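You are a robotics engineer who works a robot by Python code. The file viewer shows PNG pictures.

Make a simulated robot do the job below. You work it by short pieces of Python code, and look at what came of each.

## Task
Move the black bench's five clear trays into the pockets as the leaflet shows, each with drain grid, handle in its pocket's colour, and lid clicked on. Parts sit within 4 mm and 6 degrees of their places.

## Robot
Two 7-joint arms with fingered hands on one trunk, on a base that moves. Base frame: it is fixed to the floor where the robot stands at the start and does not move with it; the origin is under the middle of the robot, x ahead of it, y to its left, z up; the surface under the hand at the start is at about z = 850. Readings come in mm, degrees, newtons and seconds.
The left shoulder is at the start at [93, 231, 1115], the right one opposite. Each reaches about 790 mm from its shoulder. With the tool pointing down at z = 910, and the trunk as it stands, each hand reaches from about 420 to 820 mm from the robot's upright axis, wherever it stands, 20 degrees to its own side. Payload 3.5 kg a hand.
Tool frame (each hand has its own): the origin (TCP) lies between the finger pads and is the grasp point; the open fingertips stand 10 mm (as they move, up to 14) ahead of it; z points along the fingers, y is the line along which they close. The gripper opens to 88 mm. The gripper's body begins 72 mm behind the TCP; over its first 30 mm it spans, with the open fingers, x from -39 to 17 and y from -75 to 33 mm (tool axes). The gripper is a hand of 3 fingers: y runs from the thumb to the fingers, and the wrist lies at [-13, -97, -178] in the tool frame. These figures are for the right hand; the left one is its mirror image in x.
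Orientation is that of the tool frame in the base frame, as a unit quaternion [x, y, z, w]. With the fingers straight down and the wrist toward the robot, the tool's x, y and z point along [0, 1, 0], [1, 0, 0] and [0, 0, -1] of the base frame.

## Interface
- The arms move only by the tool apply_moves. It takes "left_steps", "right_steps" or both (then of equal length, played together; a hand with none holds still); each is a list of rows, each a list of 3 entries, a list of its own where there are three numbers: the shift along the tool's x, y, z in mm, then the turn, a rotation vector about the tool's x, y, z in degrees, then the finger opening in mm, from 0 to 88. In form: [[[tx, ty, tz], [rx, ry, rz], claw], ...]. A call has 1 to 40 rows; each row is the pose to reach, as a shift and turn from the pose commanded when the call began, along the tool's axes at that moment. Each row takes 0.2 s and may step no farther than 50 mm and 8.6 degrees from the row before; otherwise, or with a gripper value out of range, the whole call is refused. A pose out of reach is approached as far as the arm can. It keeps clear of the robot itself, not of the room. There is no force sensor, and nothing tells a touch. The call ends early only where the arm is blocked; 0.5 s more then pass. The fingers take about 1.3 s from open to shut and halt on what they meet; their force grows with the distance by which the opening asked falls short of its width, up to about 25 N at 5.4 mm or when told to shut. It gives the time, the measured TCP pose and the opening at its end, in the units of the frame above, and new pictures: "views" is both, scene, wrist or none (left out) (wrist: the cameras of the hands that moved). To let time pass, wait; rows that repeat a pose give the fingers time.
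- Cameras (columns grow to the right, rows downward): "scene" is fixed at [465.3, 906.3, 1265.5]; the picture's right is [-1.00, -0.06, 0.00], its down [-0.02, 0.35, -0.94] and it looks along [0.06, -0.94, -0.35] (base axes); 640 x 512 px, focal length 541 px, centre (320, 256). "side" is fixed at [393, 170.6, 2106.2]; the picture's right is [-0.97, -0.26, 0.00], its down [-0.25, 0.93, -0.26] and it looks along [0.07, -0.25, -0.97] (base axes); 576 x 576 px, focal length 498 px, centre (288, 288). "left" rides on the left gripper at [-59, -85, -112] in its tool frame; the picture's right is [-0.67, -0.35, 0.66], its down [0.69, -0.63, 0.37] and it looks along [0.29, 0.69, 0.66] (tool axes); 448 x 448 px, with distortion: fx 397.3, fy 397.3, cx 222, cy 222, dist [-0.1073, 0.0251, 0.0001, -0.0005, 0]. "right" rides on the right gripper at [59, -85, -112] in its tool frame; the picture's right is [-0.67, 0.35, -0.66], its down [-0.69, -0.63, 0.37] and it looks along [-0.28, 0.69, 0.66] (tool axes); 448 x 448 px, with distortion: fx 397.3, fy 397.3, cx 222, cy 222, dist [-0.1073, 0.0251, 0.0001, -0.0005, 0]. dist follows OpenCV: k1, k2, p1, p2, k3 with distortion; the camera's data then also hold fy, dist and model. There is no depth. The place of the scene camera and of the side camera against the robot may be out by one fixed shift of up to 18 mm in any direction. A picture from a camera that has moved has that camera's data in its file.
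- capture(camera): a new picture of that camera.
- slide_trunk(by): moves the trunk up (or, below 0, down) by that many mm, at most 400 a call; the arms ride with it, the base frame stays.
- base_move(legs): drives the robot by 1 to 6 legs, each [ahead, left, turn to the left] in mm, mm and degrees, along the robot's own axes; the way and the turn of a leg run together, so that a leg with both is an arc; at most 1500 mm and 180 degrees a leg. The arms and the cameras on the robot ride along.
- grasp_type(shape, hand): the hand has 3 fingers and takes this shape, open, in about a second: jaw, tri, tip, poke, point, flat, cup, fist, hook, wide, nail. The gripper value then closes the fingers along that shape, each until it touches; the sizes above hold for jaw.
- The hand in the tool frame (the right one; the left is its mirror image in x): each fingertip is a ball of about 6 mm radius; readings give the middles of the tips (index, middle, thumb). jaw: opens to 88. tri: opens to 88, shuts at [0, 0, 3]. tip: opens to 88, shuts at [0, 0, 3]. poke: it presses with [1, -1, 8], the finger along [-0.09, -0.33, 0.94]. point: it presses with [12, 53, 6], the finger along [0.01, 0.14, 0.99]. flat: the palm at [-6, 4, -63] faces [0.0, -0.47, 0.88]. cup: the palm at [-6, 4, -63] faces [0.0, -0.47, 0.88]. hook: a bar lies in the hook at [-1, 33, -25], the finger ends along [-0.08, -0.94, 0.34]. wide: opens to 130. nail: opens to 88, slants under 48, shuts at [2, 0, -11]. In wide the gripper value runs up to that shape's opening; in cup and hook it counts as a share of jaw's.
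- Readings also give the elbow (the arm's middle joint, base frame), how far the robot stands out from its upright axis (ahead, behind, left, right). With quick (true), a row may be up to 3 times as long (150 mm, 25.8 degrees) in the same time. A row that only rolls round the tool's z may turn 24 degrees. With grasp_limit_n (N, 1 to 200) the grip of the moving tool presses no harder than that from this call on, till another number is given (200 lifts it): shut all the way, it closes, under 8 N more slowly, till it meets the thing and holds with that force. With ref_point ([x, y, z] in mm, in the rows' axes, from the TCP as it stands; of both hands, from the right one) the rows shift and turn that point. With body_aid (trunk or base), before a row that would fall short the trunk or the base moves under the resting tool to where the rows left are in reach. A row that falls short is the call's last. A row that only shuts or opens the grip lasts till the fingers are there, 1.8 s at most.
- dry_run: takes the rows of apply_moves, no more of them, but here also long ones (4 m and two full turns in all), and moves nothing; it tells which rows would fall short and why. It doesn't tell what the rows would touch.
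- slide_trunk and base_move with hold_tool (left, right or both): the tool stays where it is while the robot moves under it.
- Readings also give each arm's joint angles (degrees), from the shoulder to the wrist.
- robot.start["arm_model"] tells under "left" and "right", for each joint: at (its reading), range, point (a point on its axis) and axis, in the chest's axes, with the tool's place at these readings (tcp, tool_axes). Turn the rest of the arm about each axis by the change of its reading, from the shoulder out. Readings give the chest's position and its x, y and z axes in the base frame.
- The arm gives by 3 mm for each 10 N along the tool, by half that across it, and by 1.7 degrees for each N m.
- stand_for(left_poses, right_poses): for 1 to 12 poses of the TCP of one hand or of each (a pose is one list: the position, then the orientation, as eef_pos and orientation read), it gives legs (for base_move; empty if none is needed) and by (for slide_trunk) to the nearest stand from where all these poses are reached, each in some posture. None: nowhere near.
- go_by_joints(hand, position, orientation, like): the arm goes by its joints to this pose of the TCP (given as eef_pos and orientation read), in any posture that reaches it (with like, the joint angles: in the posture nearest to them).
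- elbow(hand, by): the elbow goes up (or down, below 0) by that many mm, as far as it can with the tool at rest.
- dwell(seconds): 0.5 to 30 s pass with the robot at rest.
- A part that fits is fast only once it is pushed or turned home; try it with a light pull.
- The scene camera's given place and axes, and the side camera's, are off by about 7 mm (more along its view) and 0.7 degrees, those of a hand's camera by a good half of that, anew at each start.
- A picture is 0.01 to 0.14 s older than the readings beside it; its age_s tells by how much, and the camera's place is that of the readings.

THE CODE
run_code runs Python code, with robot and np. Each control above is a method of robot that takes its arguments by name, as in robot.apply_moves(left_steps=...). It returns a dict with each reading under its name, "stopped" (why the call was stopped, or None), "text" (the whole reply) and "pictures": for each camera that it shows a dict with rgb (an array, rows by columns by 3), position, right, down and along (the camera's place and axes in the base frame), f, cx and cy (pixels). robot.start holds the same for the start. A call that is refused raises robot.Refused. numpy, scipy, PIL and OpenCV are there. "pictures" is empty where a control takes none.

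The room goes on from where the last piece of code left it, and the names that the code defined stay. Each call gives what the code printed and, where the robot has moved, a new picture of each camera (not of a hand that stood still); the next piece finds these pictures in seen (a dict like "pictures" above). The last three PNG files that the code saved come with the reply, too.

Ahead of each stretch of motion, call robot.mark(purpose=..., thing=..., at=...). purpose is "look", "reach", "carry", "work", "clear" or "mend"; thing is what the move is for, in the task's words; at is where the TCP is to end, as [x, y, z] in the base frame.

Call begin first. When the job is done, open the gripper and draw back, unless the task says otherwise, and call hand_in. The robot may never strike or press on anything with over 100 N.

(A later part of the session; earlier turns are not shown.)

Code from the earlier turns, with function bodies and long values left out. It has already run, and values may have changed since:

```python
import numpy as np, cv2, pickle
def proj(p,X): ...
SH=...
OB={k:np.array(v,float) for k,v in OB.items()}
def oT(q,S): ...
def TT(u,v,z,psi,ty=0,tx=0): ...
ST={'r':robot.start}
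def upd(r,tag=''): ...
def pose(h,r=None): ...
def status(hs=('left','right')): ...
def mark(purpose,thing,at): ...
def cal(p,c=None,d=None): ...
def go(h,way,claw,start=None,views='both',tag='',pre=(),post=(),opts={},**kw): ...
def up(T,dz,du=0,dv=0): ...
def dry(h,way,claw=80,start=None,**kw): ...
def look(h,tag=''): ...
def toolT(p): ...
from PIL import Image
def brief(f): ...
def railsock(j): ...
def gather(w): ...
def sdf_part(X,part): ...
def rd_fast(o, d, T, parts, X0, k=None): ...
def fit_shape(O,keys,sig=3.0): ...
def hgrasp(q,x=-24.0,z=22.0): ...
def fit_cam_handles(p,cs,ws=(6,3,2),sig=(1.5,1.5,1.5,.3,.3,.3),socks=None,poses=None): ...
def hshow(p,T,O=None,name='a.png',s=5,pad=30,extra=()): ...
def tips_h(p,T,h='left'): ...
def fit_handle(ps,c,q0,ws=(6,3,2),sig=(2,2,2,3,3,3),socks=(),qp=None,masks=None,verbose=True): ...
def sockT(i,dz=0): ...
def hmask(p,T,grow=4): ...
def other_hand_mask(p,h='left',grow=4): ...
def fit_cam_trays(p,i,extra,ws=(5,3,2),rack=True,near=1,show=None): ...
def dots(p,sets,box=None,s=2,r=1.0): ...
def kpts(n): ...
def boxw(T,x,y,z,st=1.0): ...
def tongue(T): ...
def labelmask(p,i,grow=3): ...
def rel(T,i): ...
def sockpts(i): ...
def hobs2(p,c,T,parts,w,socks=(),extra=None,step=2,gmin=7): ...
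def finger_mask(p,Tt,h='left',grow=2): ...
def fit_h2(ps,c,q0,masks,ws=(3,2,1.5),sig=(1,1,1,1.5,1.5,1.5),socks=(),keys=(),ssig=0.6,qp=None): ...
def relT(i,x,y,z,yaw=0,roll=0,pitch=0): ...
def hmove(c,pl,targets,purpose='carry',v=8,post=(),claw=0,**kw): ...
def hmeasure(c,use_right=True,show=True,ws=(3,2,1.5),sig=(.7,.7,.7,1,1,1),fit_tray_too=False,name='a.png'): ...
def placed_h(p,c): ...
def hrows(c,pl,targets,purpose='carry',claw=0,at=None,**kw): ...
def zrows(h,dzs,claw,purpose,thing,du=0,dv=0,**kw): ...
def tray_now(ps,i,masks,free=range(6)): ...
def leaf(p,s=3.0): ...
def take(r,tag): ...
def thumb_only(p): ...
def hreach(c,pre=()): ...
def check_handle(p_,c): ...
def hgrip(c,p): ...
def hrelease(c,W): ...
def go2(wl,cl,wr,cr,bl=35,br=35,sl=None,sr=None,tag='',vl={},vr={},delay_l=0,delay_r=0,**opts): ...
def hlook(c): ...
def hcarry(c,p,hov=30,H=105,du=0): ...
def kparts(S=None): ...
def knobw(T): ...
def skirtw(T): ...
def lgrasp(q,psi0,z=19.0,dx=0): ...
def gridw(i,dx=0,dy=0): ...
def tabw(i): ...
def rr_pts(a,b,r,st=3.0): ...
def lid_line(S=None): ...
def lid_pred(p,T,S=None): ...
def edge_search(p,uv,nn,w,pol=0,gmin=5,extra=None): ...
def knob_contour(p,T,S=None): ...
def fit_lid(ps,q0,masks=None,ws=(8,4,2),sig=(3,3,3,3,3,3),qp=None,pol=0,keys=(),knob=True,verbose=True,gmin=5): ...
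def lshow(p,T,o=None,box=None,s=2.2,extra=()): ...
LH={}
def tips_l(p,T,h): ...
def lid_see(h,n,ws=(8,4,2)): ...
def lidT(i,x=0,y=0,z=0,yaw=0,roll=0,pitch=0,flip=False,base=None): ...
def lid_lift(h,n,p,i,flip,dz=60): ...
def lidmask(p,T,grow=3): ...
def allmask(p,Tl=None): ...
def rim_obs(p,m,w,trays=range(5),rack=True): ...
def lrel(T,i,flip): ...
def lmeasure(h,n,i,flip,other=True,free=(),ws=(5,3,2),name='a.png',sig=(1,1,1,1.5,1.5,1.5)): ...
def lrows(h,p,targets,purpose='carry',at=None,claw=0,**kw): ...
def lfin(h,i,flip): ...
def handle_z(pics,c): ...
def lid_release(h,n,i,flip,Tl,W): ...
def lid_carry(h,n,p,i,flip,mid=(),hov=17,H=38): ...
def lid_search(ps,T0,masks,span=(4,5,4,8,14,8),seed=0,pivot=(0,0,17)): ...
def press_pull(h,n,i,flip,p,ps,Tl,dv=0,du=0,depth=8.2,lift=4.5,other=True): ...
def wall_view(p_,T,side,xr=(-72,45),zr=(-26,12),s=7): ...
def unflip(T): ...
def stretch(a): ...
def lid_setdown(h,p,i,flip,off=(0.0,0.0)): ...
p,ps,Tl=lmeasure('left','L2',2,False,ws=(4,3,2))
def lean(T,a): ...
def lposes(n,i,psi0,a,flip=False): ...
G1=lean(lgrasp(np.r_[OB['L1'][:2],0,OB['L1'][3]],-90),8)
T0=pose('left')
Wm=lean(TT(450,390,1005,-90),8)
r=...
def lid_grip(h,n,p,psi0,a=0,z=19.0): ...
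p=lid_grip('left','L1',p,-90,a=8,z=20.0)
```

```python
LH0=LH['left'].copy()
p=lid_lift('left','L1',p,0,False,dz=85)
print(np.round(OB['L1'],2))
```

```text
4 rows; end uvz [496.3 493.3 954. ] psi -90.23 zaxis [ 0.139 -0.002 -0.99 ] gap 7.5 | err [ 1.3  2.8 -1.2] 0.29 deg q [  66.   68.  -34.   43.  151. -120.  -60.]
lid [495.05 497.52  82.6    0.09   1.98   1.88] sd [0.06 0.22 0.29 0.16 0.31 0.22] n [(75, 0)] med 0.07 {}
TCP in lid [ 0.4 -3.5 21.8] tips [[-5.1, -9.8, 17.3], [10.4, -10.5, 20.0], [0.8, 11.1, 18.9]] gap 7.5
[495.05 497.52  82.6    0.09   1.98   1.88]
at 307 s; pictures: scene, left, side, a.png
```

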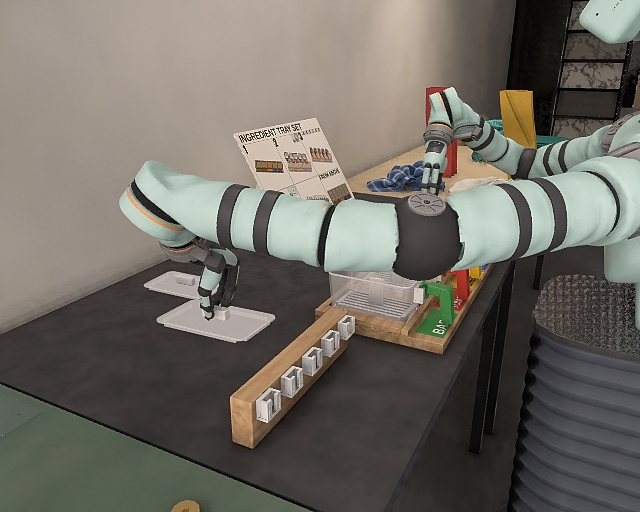

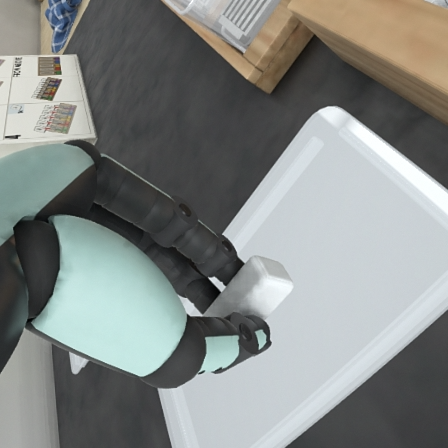

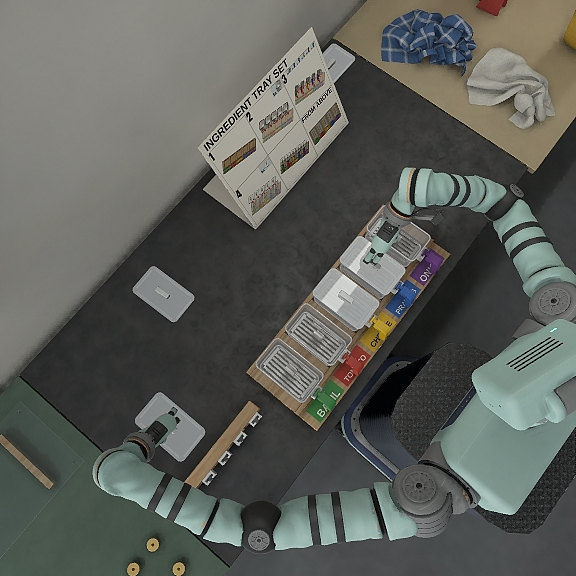

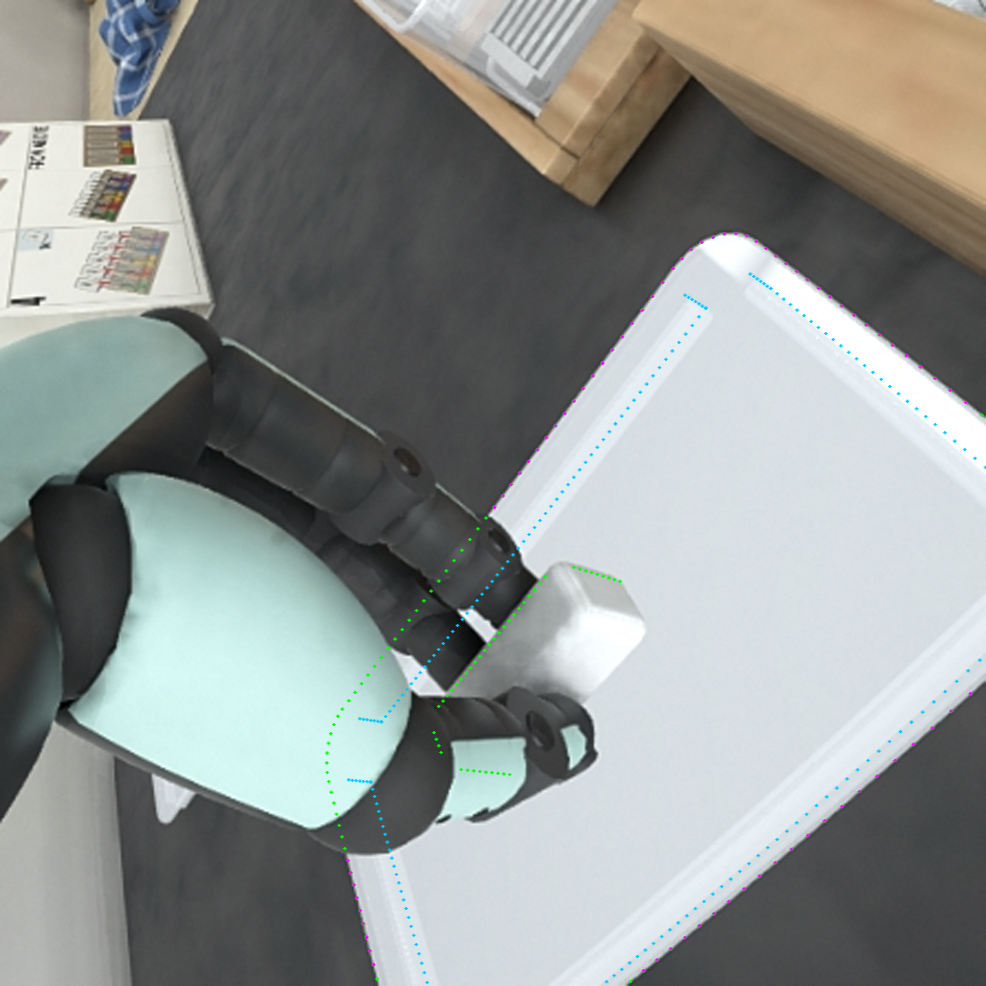

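```python
ok=lid_carry('left','L1',p,0,False)
if ok:
    p,ps,Tl=lmeasure('left','L1',0,False,other=True)
```

```text
dry 11 rows: every row is in reach
uvz [361.4 223.7 954.7] psi -90.64 zaxis [ 0.172 -0.038 -0.984]
12 rows; end uvz [359.2 222.2 970.2] psi -90.64 zaxis [ 0.171 -0.03  -0.985] gap 6.3 | err [-2.1 -1.5 -1.5] 0.46 deg q [ 50.  76. -30. 121. 125. -76. -19.]
left d [ 0.44 -0.12  0.02 -0.03  0.02 -0.04] [('Tp0', 7), ('Tp1', 23), ('R', 3)]
right d [ 0.41  0.33  0.87 -0.1   0.05 -0.06] [('Tp0', 18), ('Tp1', 37), ('R', 6)]
pred [-1.86 -1.9  15.26  0.11  0.45  0.05]
lid [359.81 225.18  99.62  -1.47  -0.41  -0.16] sd [0.07 0.31 0.38 0.18 0.43 0.32] n [(71, 0)] med 0.24 {}
own  [-1.12 -2.03 15.92 -1.14 -0.41 -0.16]
lid [359.9  224.61  98.87  -1.25  -1.26  -0.84] sd [0.06 0.09 0.08 0.15 0.12 0.09] n [(72, 0), (47, 0)] med 0.26 {}
both [-1.03 -2.59 15.17 -0.93 -1.26 -0.84]
at 309 s; pictures: scene, left, side, a.png
```

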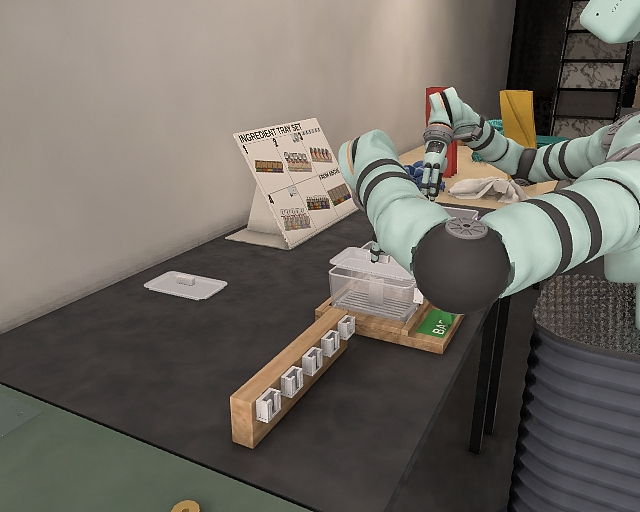

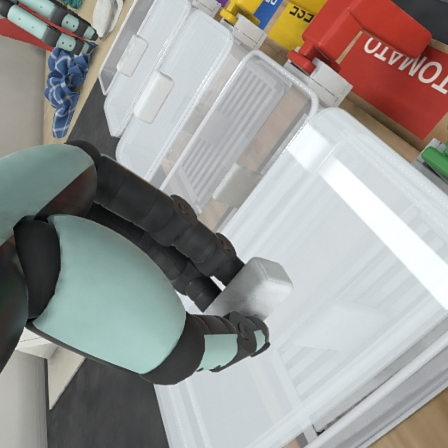

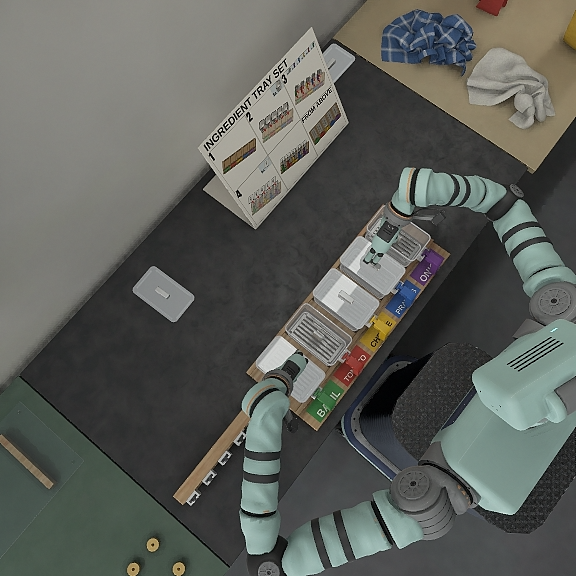

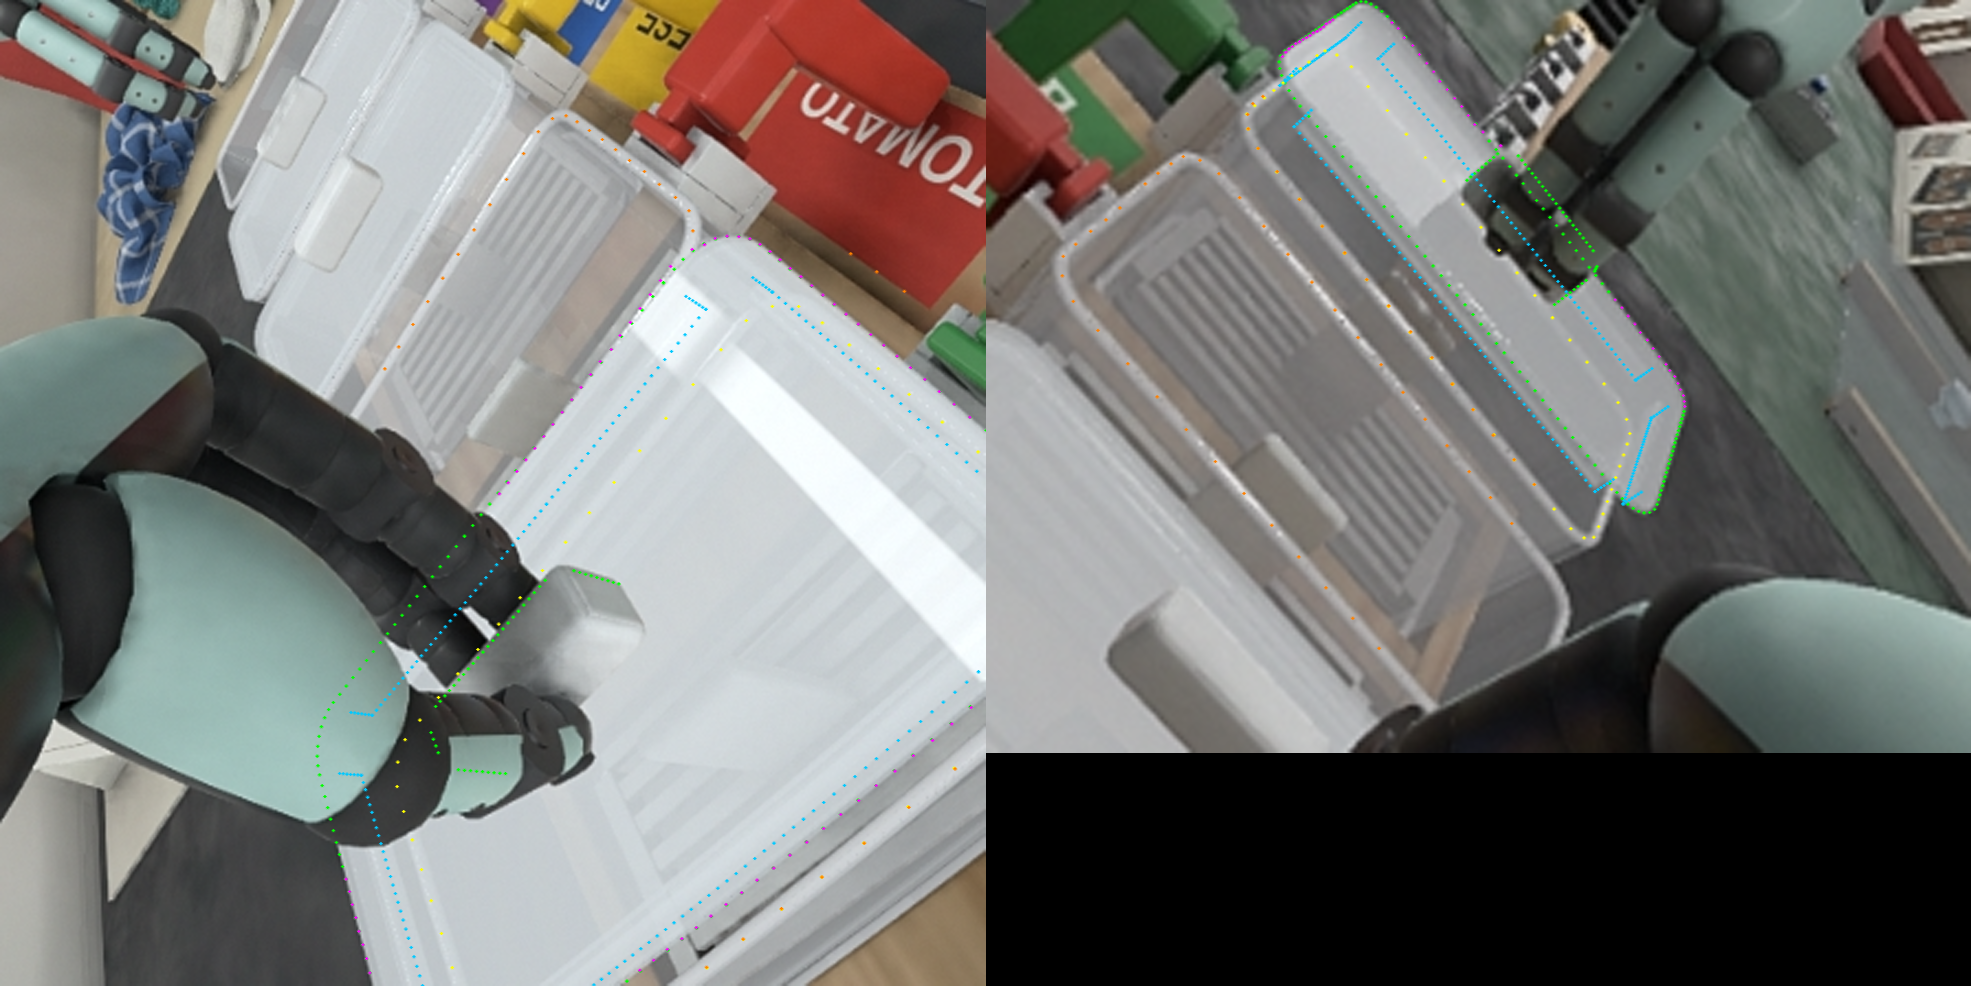

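```python
tips_l(p,Tl,'left'); print(ST['r']['left_fingertips'])
pl=look('left'); print(ST['r']['left_finger_gap'])
Image.fromarray(p['rgb']).resize((1344,1344),Image.BICUBIC).save('a.png')
u=proj(cal(ps[1]),Tl[:3,3]); Image.fromarray(dots(ps[1],[],box=(u[0]-60,u[1]-60,u[0]+60,u[1]+60),s=9)).save('b.png')
s=robot.capture(camera='scene')['pictures']['scene']['rgb']; Image.fromarray(s[220:330,310:440]).resize((1170,990),Image.BICUBIC).save('c.png')
```

```text
TCP in lid [-0.  -3.5 21.7] tips [[-5.5, -9.8, 17.2], [9.9, -10.3, 20.8], [0.2, 11.6, 18.7]] gap 6.3
[[-6.2, 6.2, 3.7], [9.5, 7.0, 2.5], [-0.1, -15.1, 3.0]]
6.3
at 309 s; pictures: a.png, b.png, c.png
```

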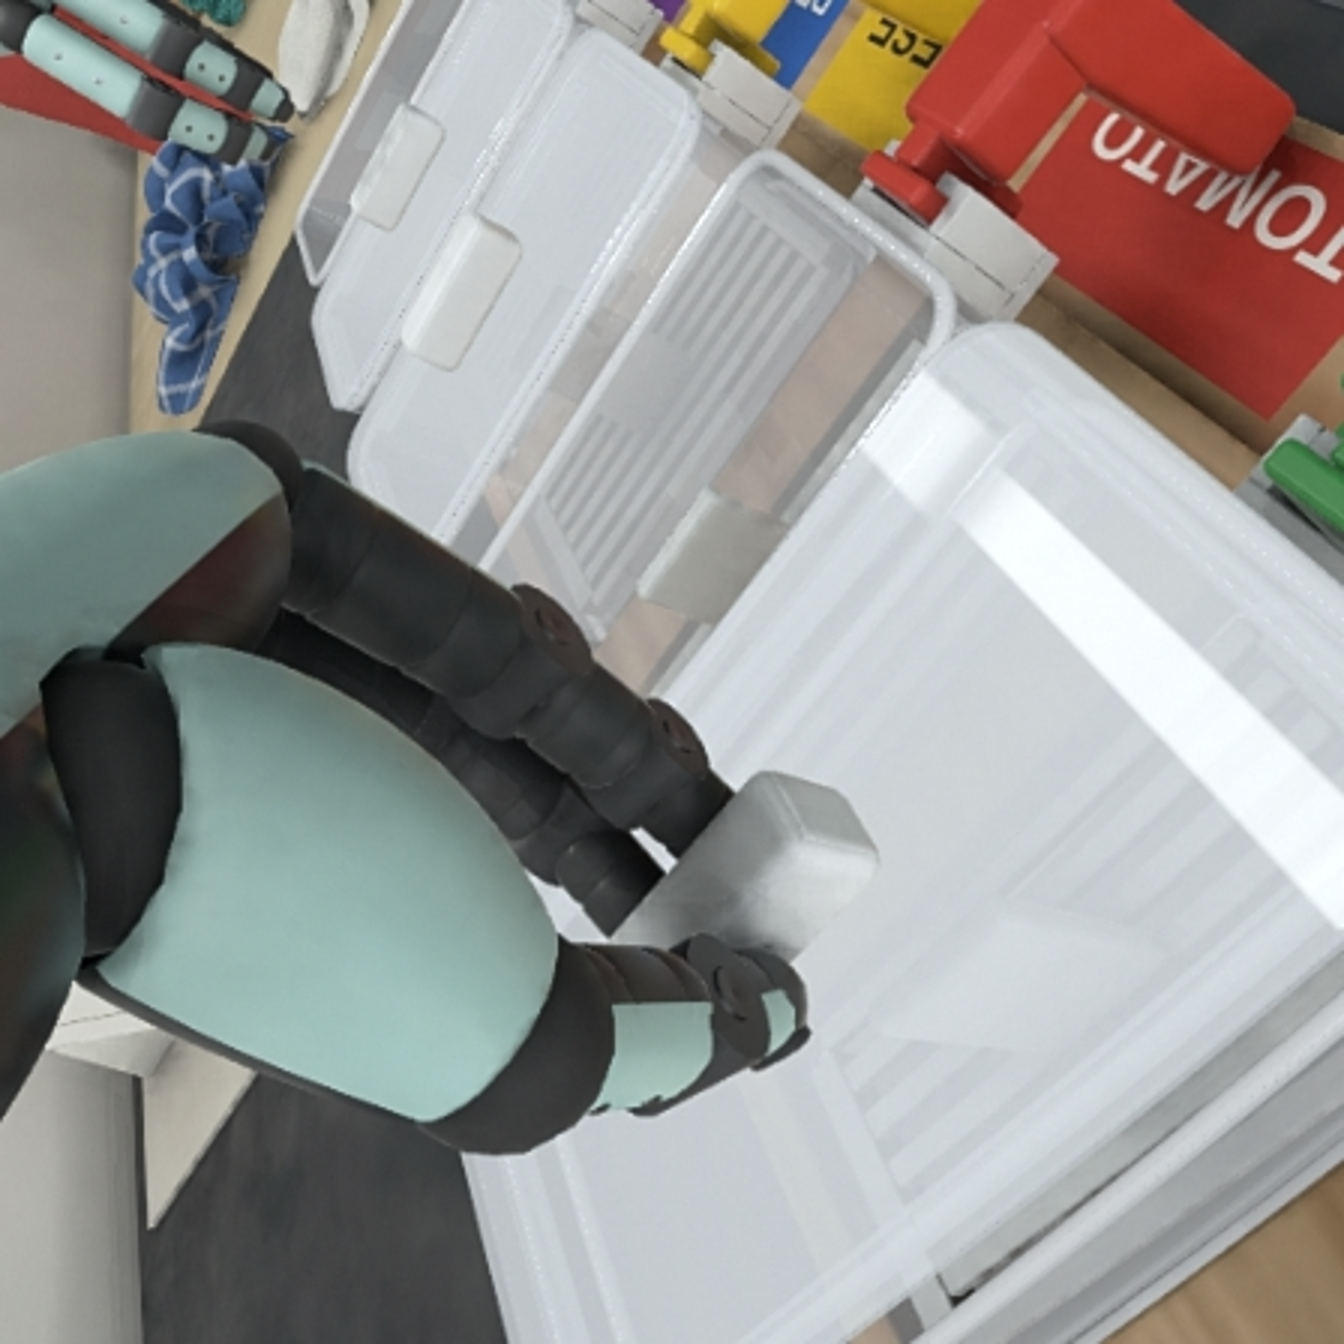

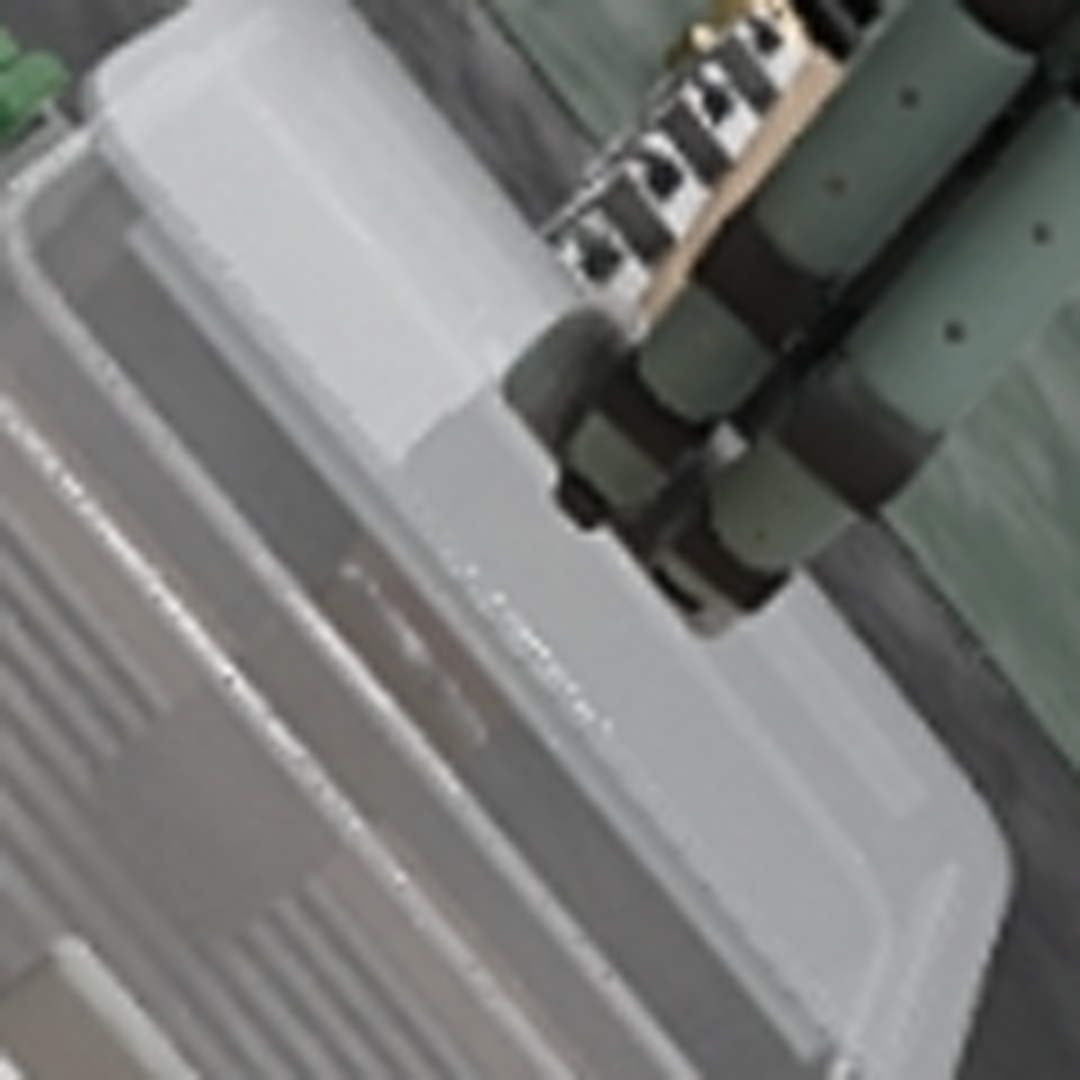

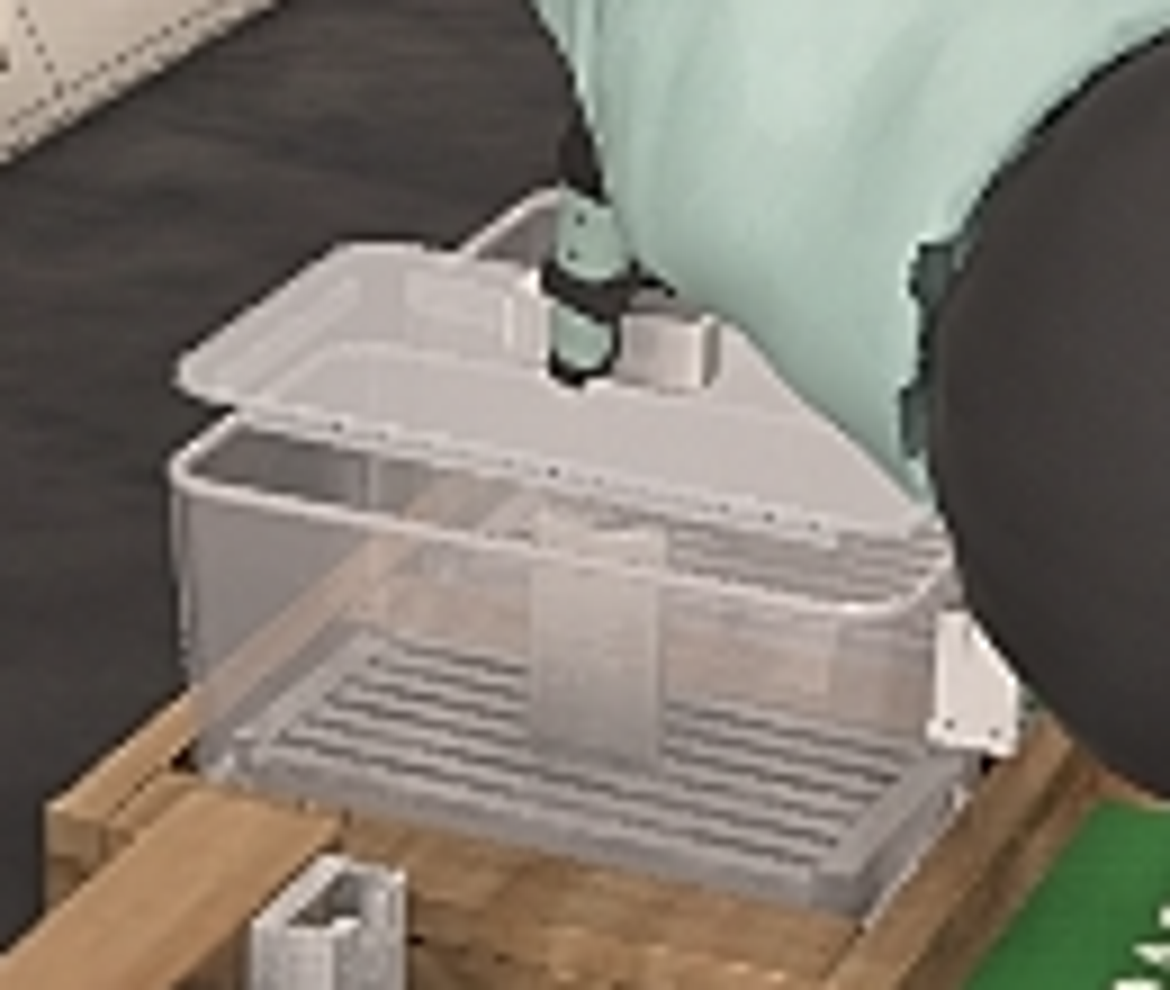

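```python
old=OB['Tp0'].copy()
p,ps,Tl=lmeasure('left','L1',0,False,other=True,free=(0,)); print('Tp0',np.round(old,2),np.round(OB['Tp0'],2))
if np.abs(OB['Tp0']-old).max()<1.0:
    lrows('left',p,[lidT(0,z=12),lidT(0,z=9)],at=lfin('left',0,False))
    p,ps,Tl=lmeasure('left','L1',0,False,other=True); tips_l(p,Tl,'left')
```

```text
left d [ 0.41  0.07 -0.24 -0.01  0.02 -0.02] [('Tp0', 7), ('Tp1', 23), ('R', 3)]
right d [ 0.41  0.4   0.81 -0.09  0.05 -0.06] [('Tp0', 18), ('Tp1', 37), ('R', 6)]
pred [-0.56 -2.5  15.31 -0.64 -1.26 -0.84]
lid [359.88 225.21  99.48  -1.45  -0.74  -0.4 ] sd [0.07 0.3  0.37 0.17 0.43 0.31] n [(72, 0)] med 0.23 {}
own  [-0.63 -2.16 15.78 -0.8  -0.74 -0.4 ]
lid [359.95 224.78  98.93  -1.33  -1.34  -0.89] sd [0.06 0.09 0.08 0.14 0.11 0.09] n [(71, 0), (47, 0)] med 0.19 {}
both [-0.56 -2.58 15.23 -0.7  -1.34 -0.89]
Tp0 [360.95 227.2   17.98  -0.33   0.     0.  ] [360.53 227.36  17.98  -0.65   0.     0.  ]
uvz [361.5 224.8 963.1] psi -89.71 zaxis [ 0.161 -0.009 -0.987] gap 6.3 None
left d [ 0.2  -0.54 -0.53  0.06 -0.02 -0.02] [('Tp0', 3), ('Tp1', 32), ('R', 3)]
right d [ 0.4   0.49  0.75 -0.09  0.05 -0.06] [('Tp0', 4), ('Tp1', 38), ('R', 5)]
pred [ 0.77  0.11  8.82  0.13 -0.23 -0.21]
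lid [361.22 227.57  92.53  -0.23  -0.22  -0.28] sd [0.07 0.22 0.28 0.16 0.34 0.24] n [(72, 0)] med 0.09 {}
own  [ 0.69  0.22  8.83  0.41 -0.22 -0.28]
lid [361.25 227.75  92.73  -0.17   0.04  -0.19] sd [0.06 0.08 0.07 0.13 0.1  0.08] n [(72, 0), (56, 0)] med 0.2 {}
both [ 0.72  0.4   9.03  0.48  0.04 -0.19]
TCP in lid [ 0.  -3.6 21.6] tips [[-5.5, -9.9, 17.1], [9.9, -10.5, 20.7], [0.3, 11.5, 18.5]] gap 6.3
at 311 s; pictures: scene, left, side, a.png
```

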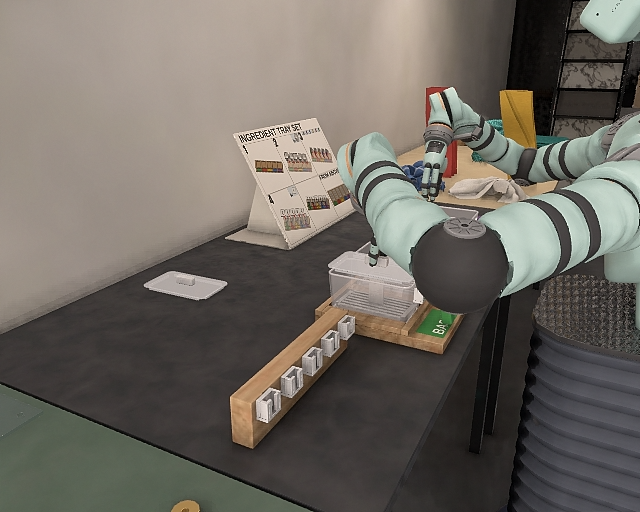

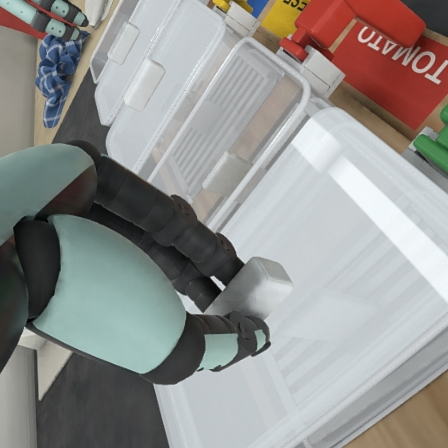

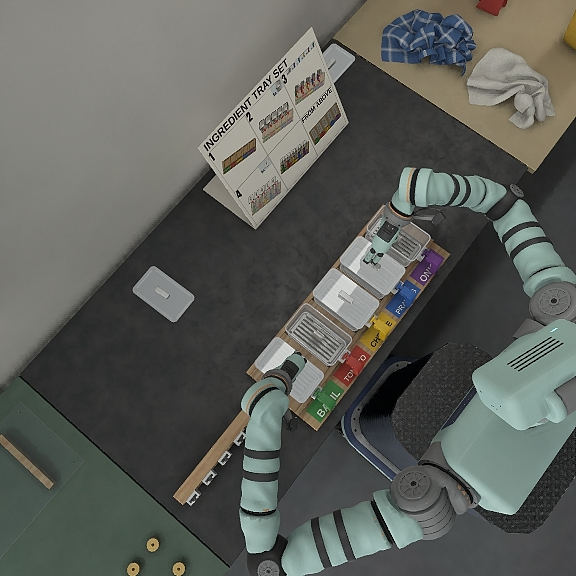

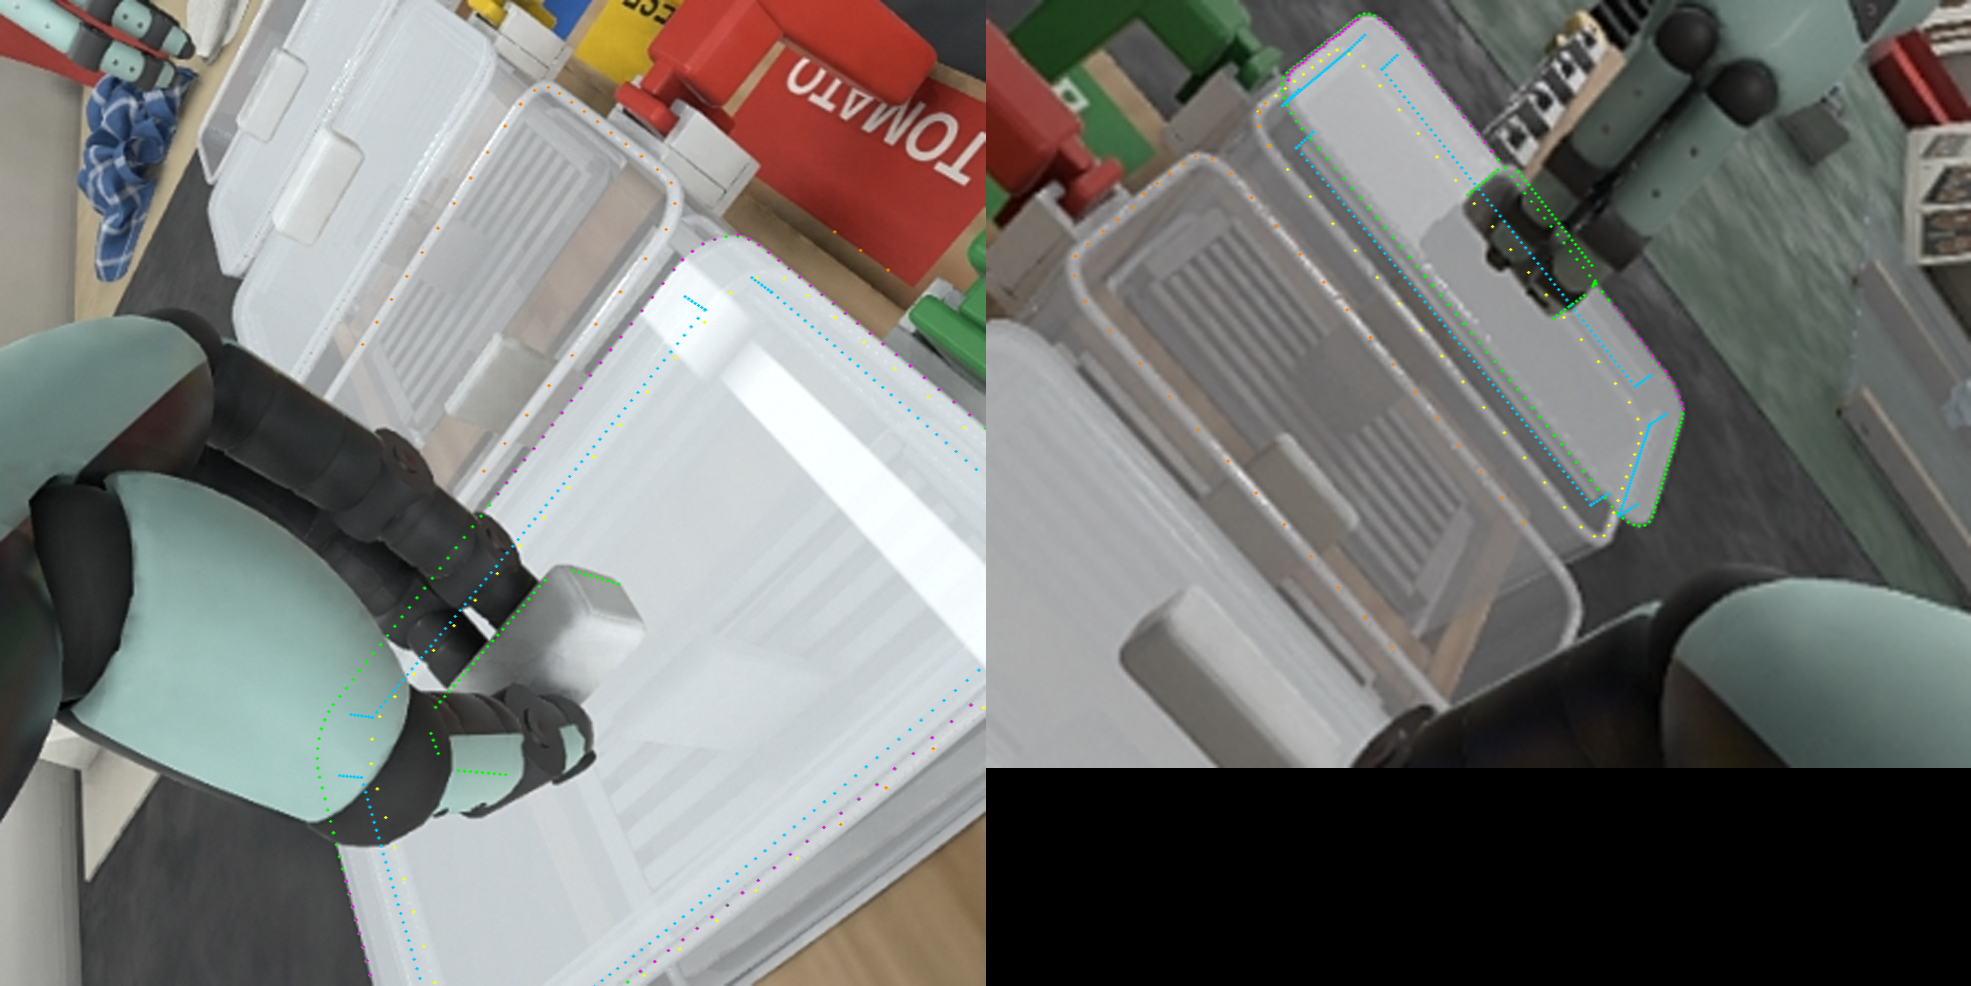

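```python
OB['Tp0']=(OB['Tp0']+old)/2
lrows('left',p,[lidT(0,z=z) for z in (8.3,5.5,2.5,-0.5)])
p,ps,Tl=lmeasure('left','L1',0,False,other=True); tips_l(p,Tl,'left')
s=robot.capture(camera='scene')['pictures']['scene']['rgb']; sB=s.copy(); Image.fromarray(s[220:330,310:440]).resize((1170,990),Image.BICUBIC).save('c.png')
```

```text
uvz [361.  223.1 955.8] psi -90.16 zaxis [ 0.159 -0.01  -0.987] gap 6.4 None
left d [ 0.32  0.03 -0.   -0.02  0.02 -0.  ] [('Tp1', 30)]
right d [ 0.44  0.49  0.71 -0.09  0.05 -0.05] [('Tp1', 38), ('R', 5)]
pred [ 0.28 -0.14  1.16 -0.12  0.05 -0.12]
lid [360.86 227.34  84.84  -0.48  -0.33   0.06] sd [0.07 0.22 0.29 0.16 0.34 0.23] n [(73, 0)] med 0.09 {}
own  [ 0.12  0.07  1.14  0.   -0.33  0.06]
lid [360.91 227.37  84.86  -0.44  -0.31   0.01] sd [0.06 0.08 0.07 0.13 0.09 0.08] n [(73, 0), (57, 0)] med 0.2 {}
both [ 0.17  0.09  1.16  0.05 -0.31  0.01]
TCP in lid [ 0.1 -4.  21.6] tips [[-5.4, -10.2, 17.0], [9.9, -10.9, 20.7], [0.4, 11.1, 18.6]] gap 6.4
at 312 s; pictures: scene, left, side, a.png, c.png
```

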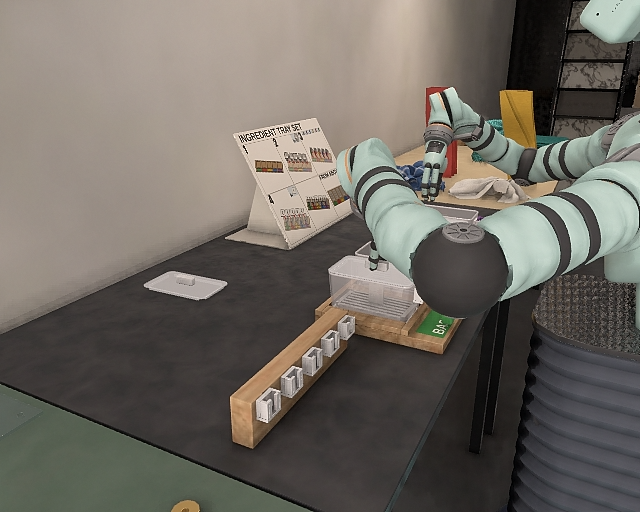

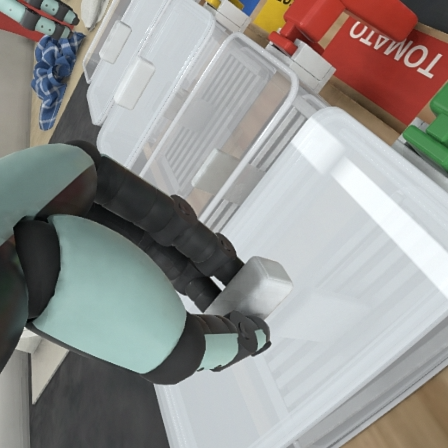

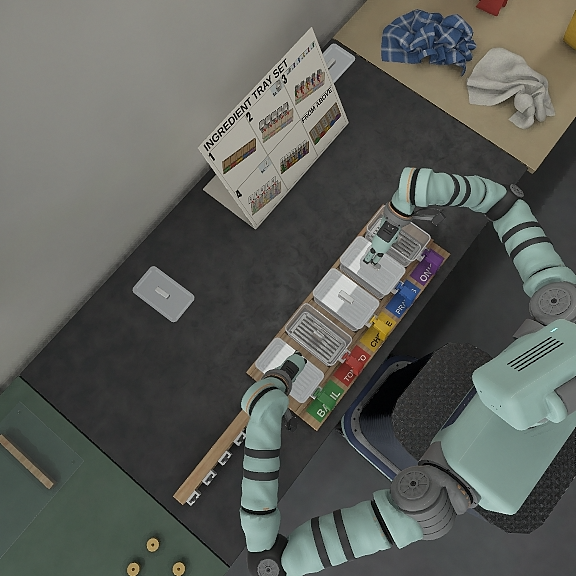

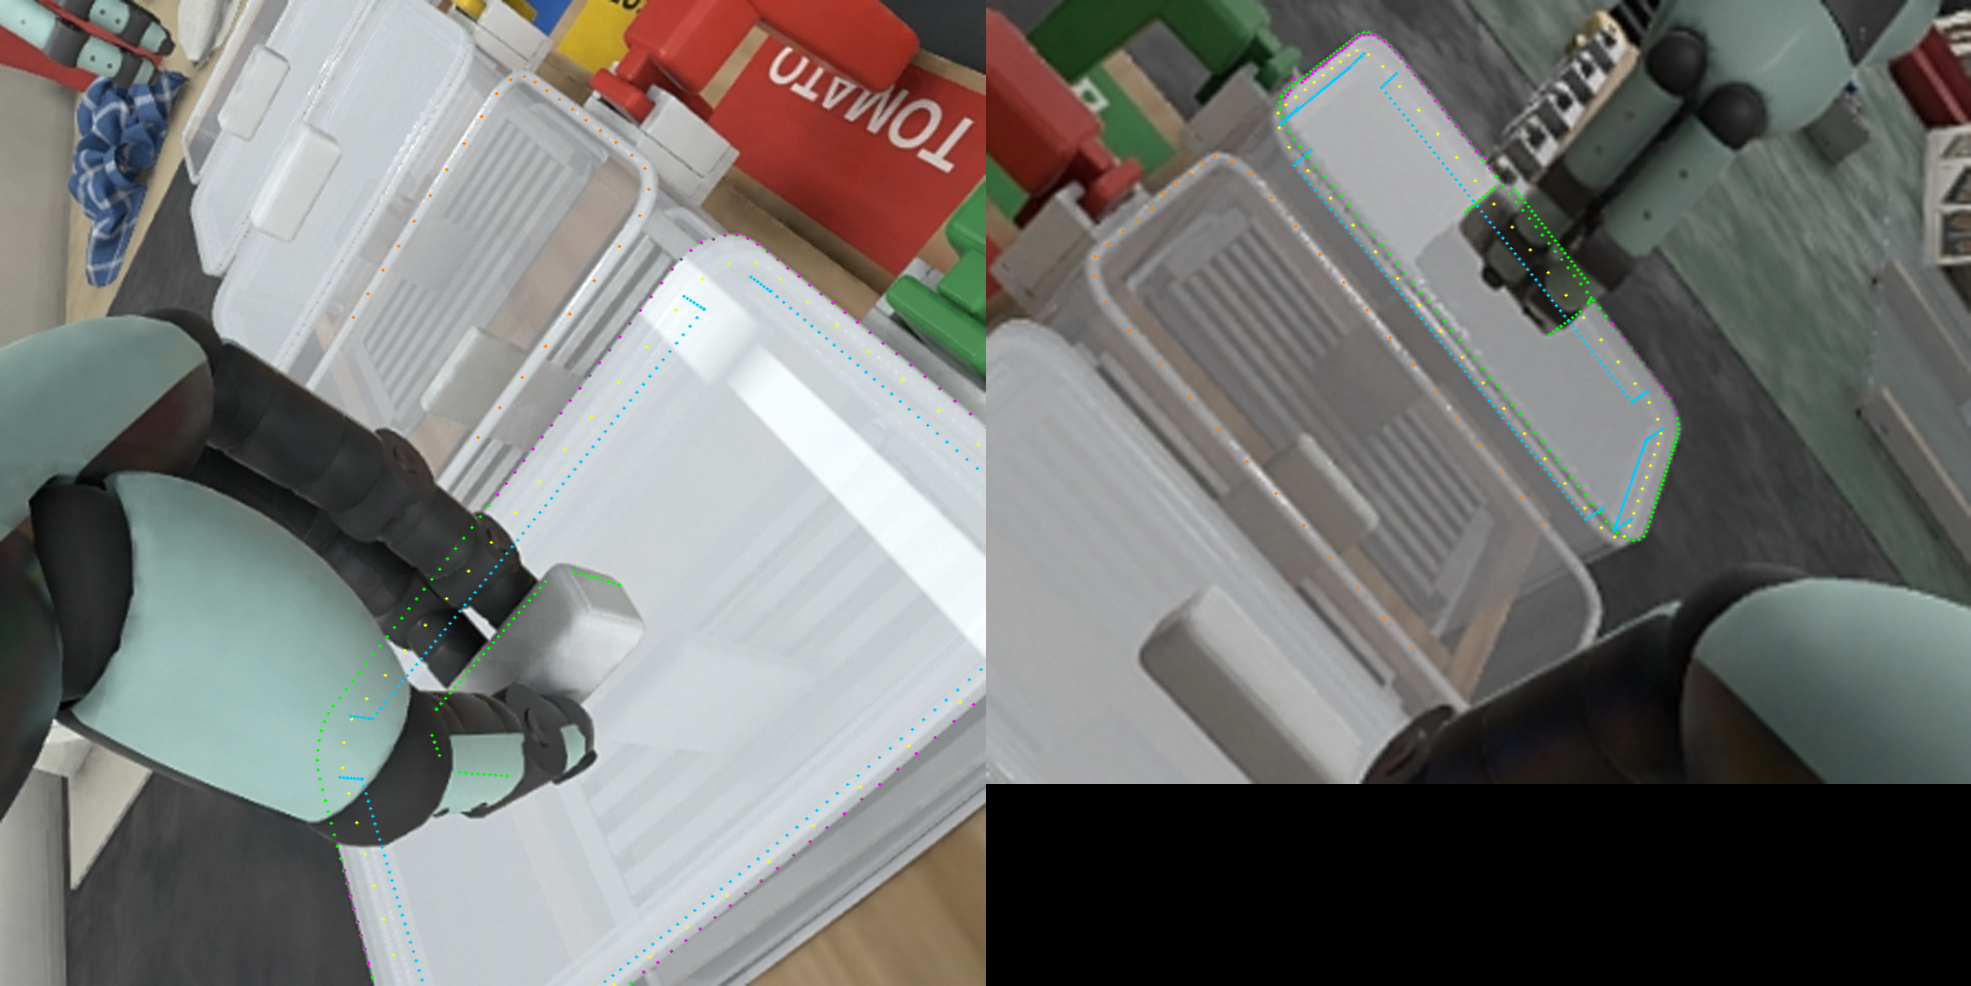

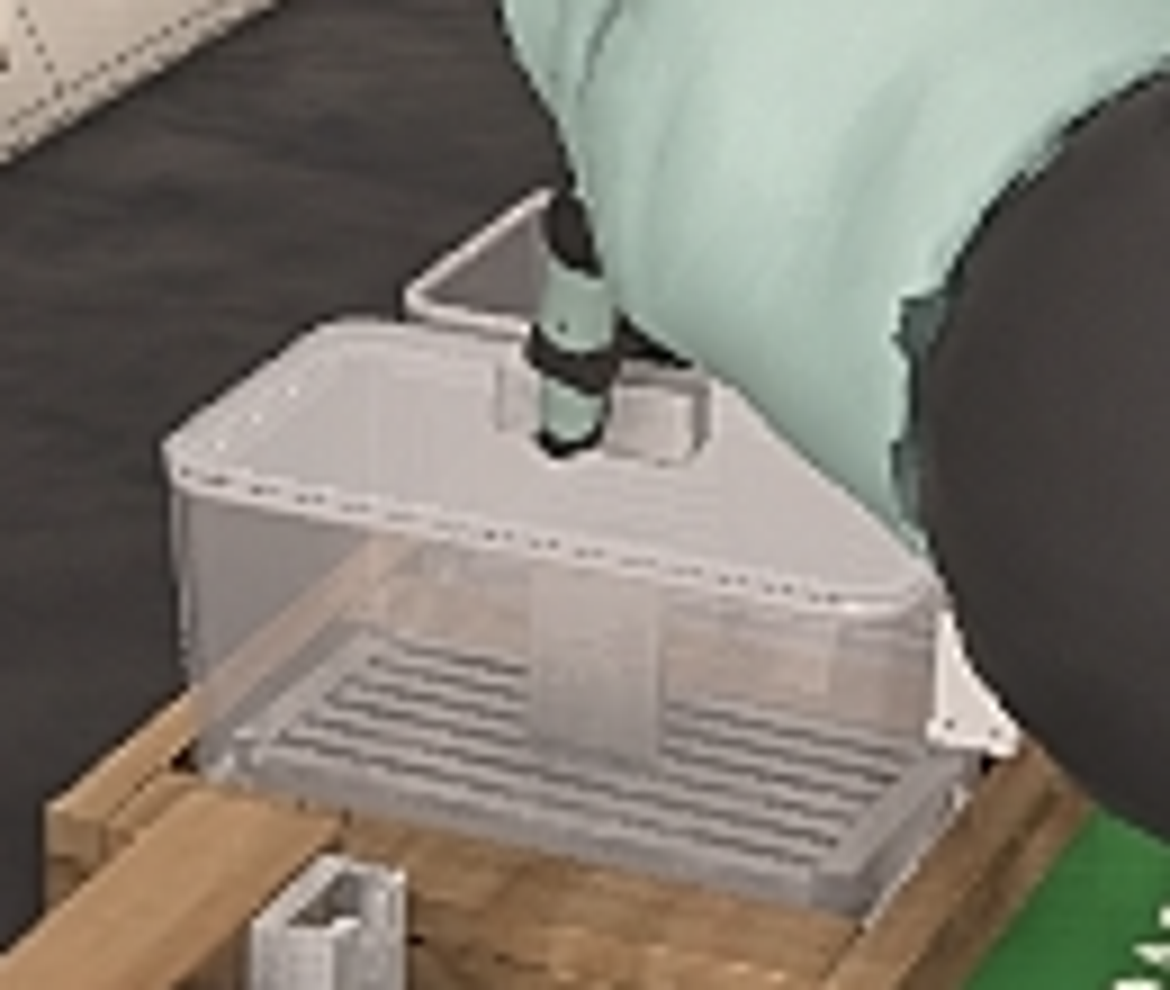

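```python
p,ps,Tl=press_pull('left','L1',0,False,p,ps,Tl,depth=8.2,lift=6.5); tips_l(p,Tl,'left')
s=robot.capture(camera='scene')['pictures']['scene']['rgb']
Image.fromarray(np.hstack([sB[230:330,315:435],s[230:330,315:435]])).resize((1920,800),Image.BICUBIC).save('c.png')
```

```text
handle [278.54 225.24  56.51  -4.24  -0.28  -0.08] sd [0.17 0.56 0.36 1.06 1.06 0.56] n [43, 39] med 0.47 {}
uvz [362.3 223.3 960.9] psi -90.29 zaxis [ 0.159 -0.01  -0.987] gap 5.6 None
left d [ 0.02 -0.37 -0.33  0.03 -0.01 -0.03] [('Tp1', 32), ('R', 3)]
right d [ 0.43  0.47  0.66 -0.09  0.05 -0.07] [('Tp1', 37), ('R', 5)]
pred [ 0.67  0.27  6.33 -0.12 -0.39  0.1 ]
lid [362.02 227.99  89.97  -0.48  -0.13  -1.14] sd [0.07 0.22 0.3  0.17 0.35 0.24] n [(72, 0)] med 0.12 {}
own  [ 1.27  0.73  6.27  0.01 -0.13 -1.14]
lid [362.04 227.73  89.61  -0.38  -0.58  -1.48] sd [0.06 0.08 0.07 0.13 0.1  0.08] n [(72, 0), (55, 0)] med 0.12 {}
both [ 1.3   0.46  5.91  0.1  -0.58 -1.48]
handle [279.96 225.5   59.7   -4.81  -0.68  -0.57] sd [0.17 0.36 0.3  0.79 0.82 0.44] n [43, 41] med 0.51 {}
handle rose 3.19; if the tray hangs on the lid: 2.64
TCP in lid [ 0.  -4.2 22. ] tips [[-4.3, -10.8, 15.8], [9.5, -11.2, 20.1], [0.3, 10.9, 19.0]] gap 5.6
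at 314 s; pictures: scene, left, side, a.png, b.png, c.png
```

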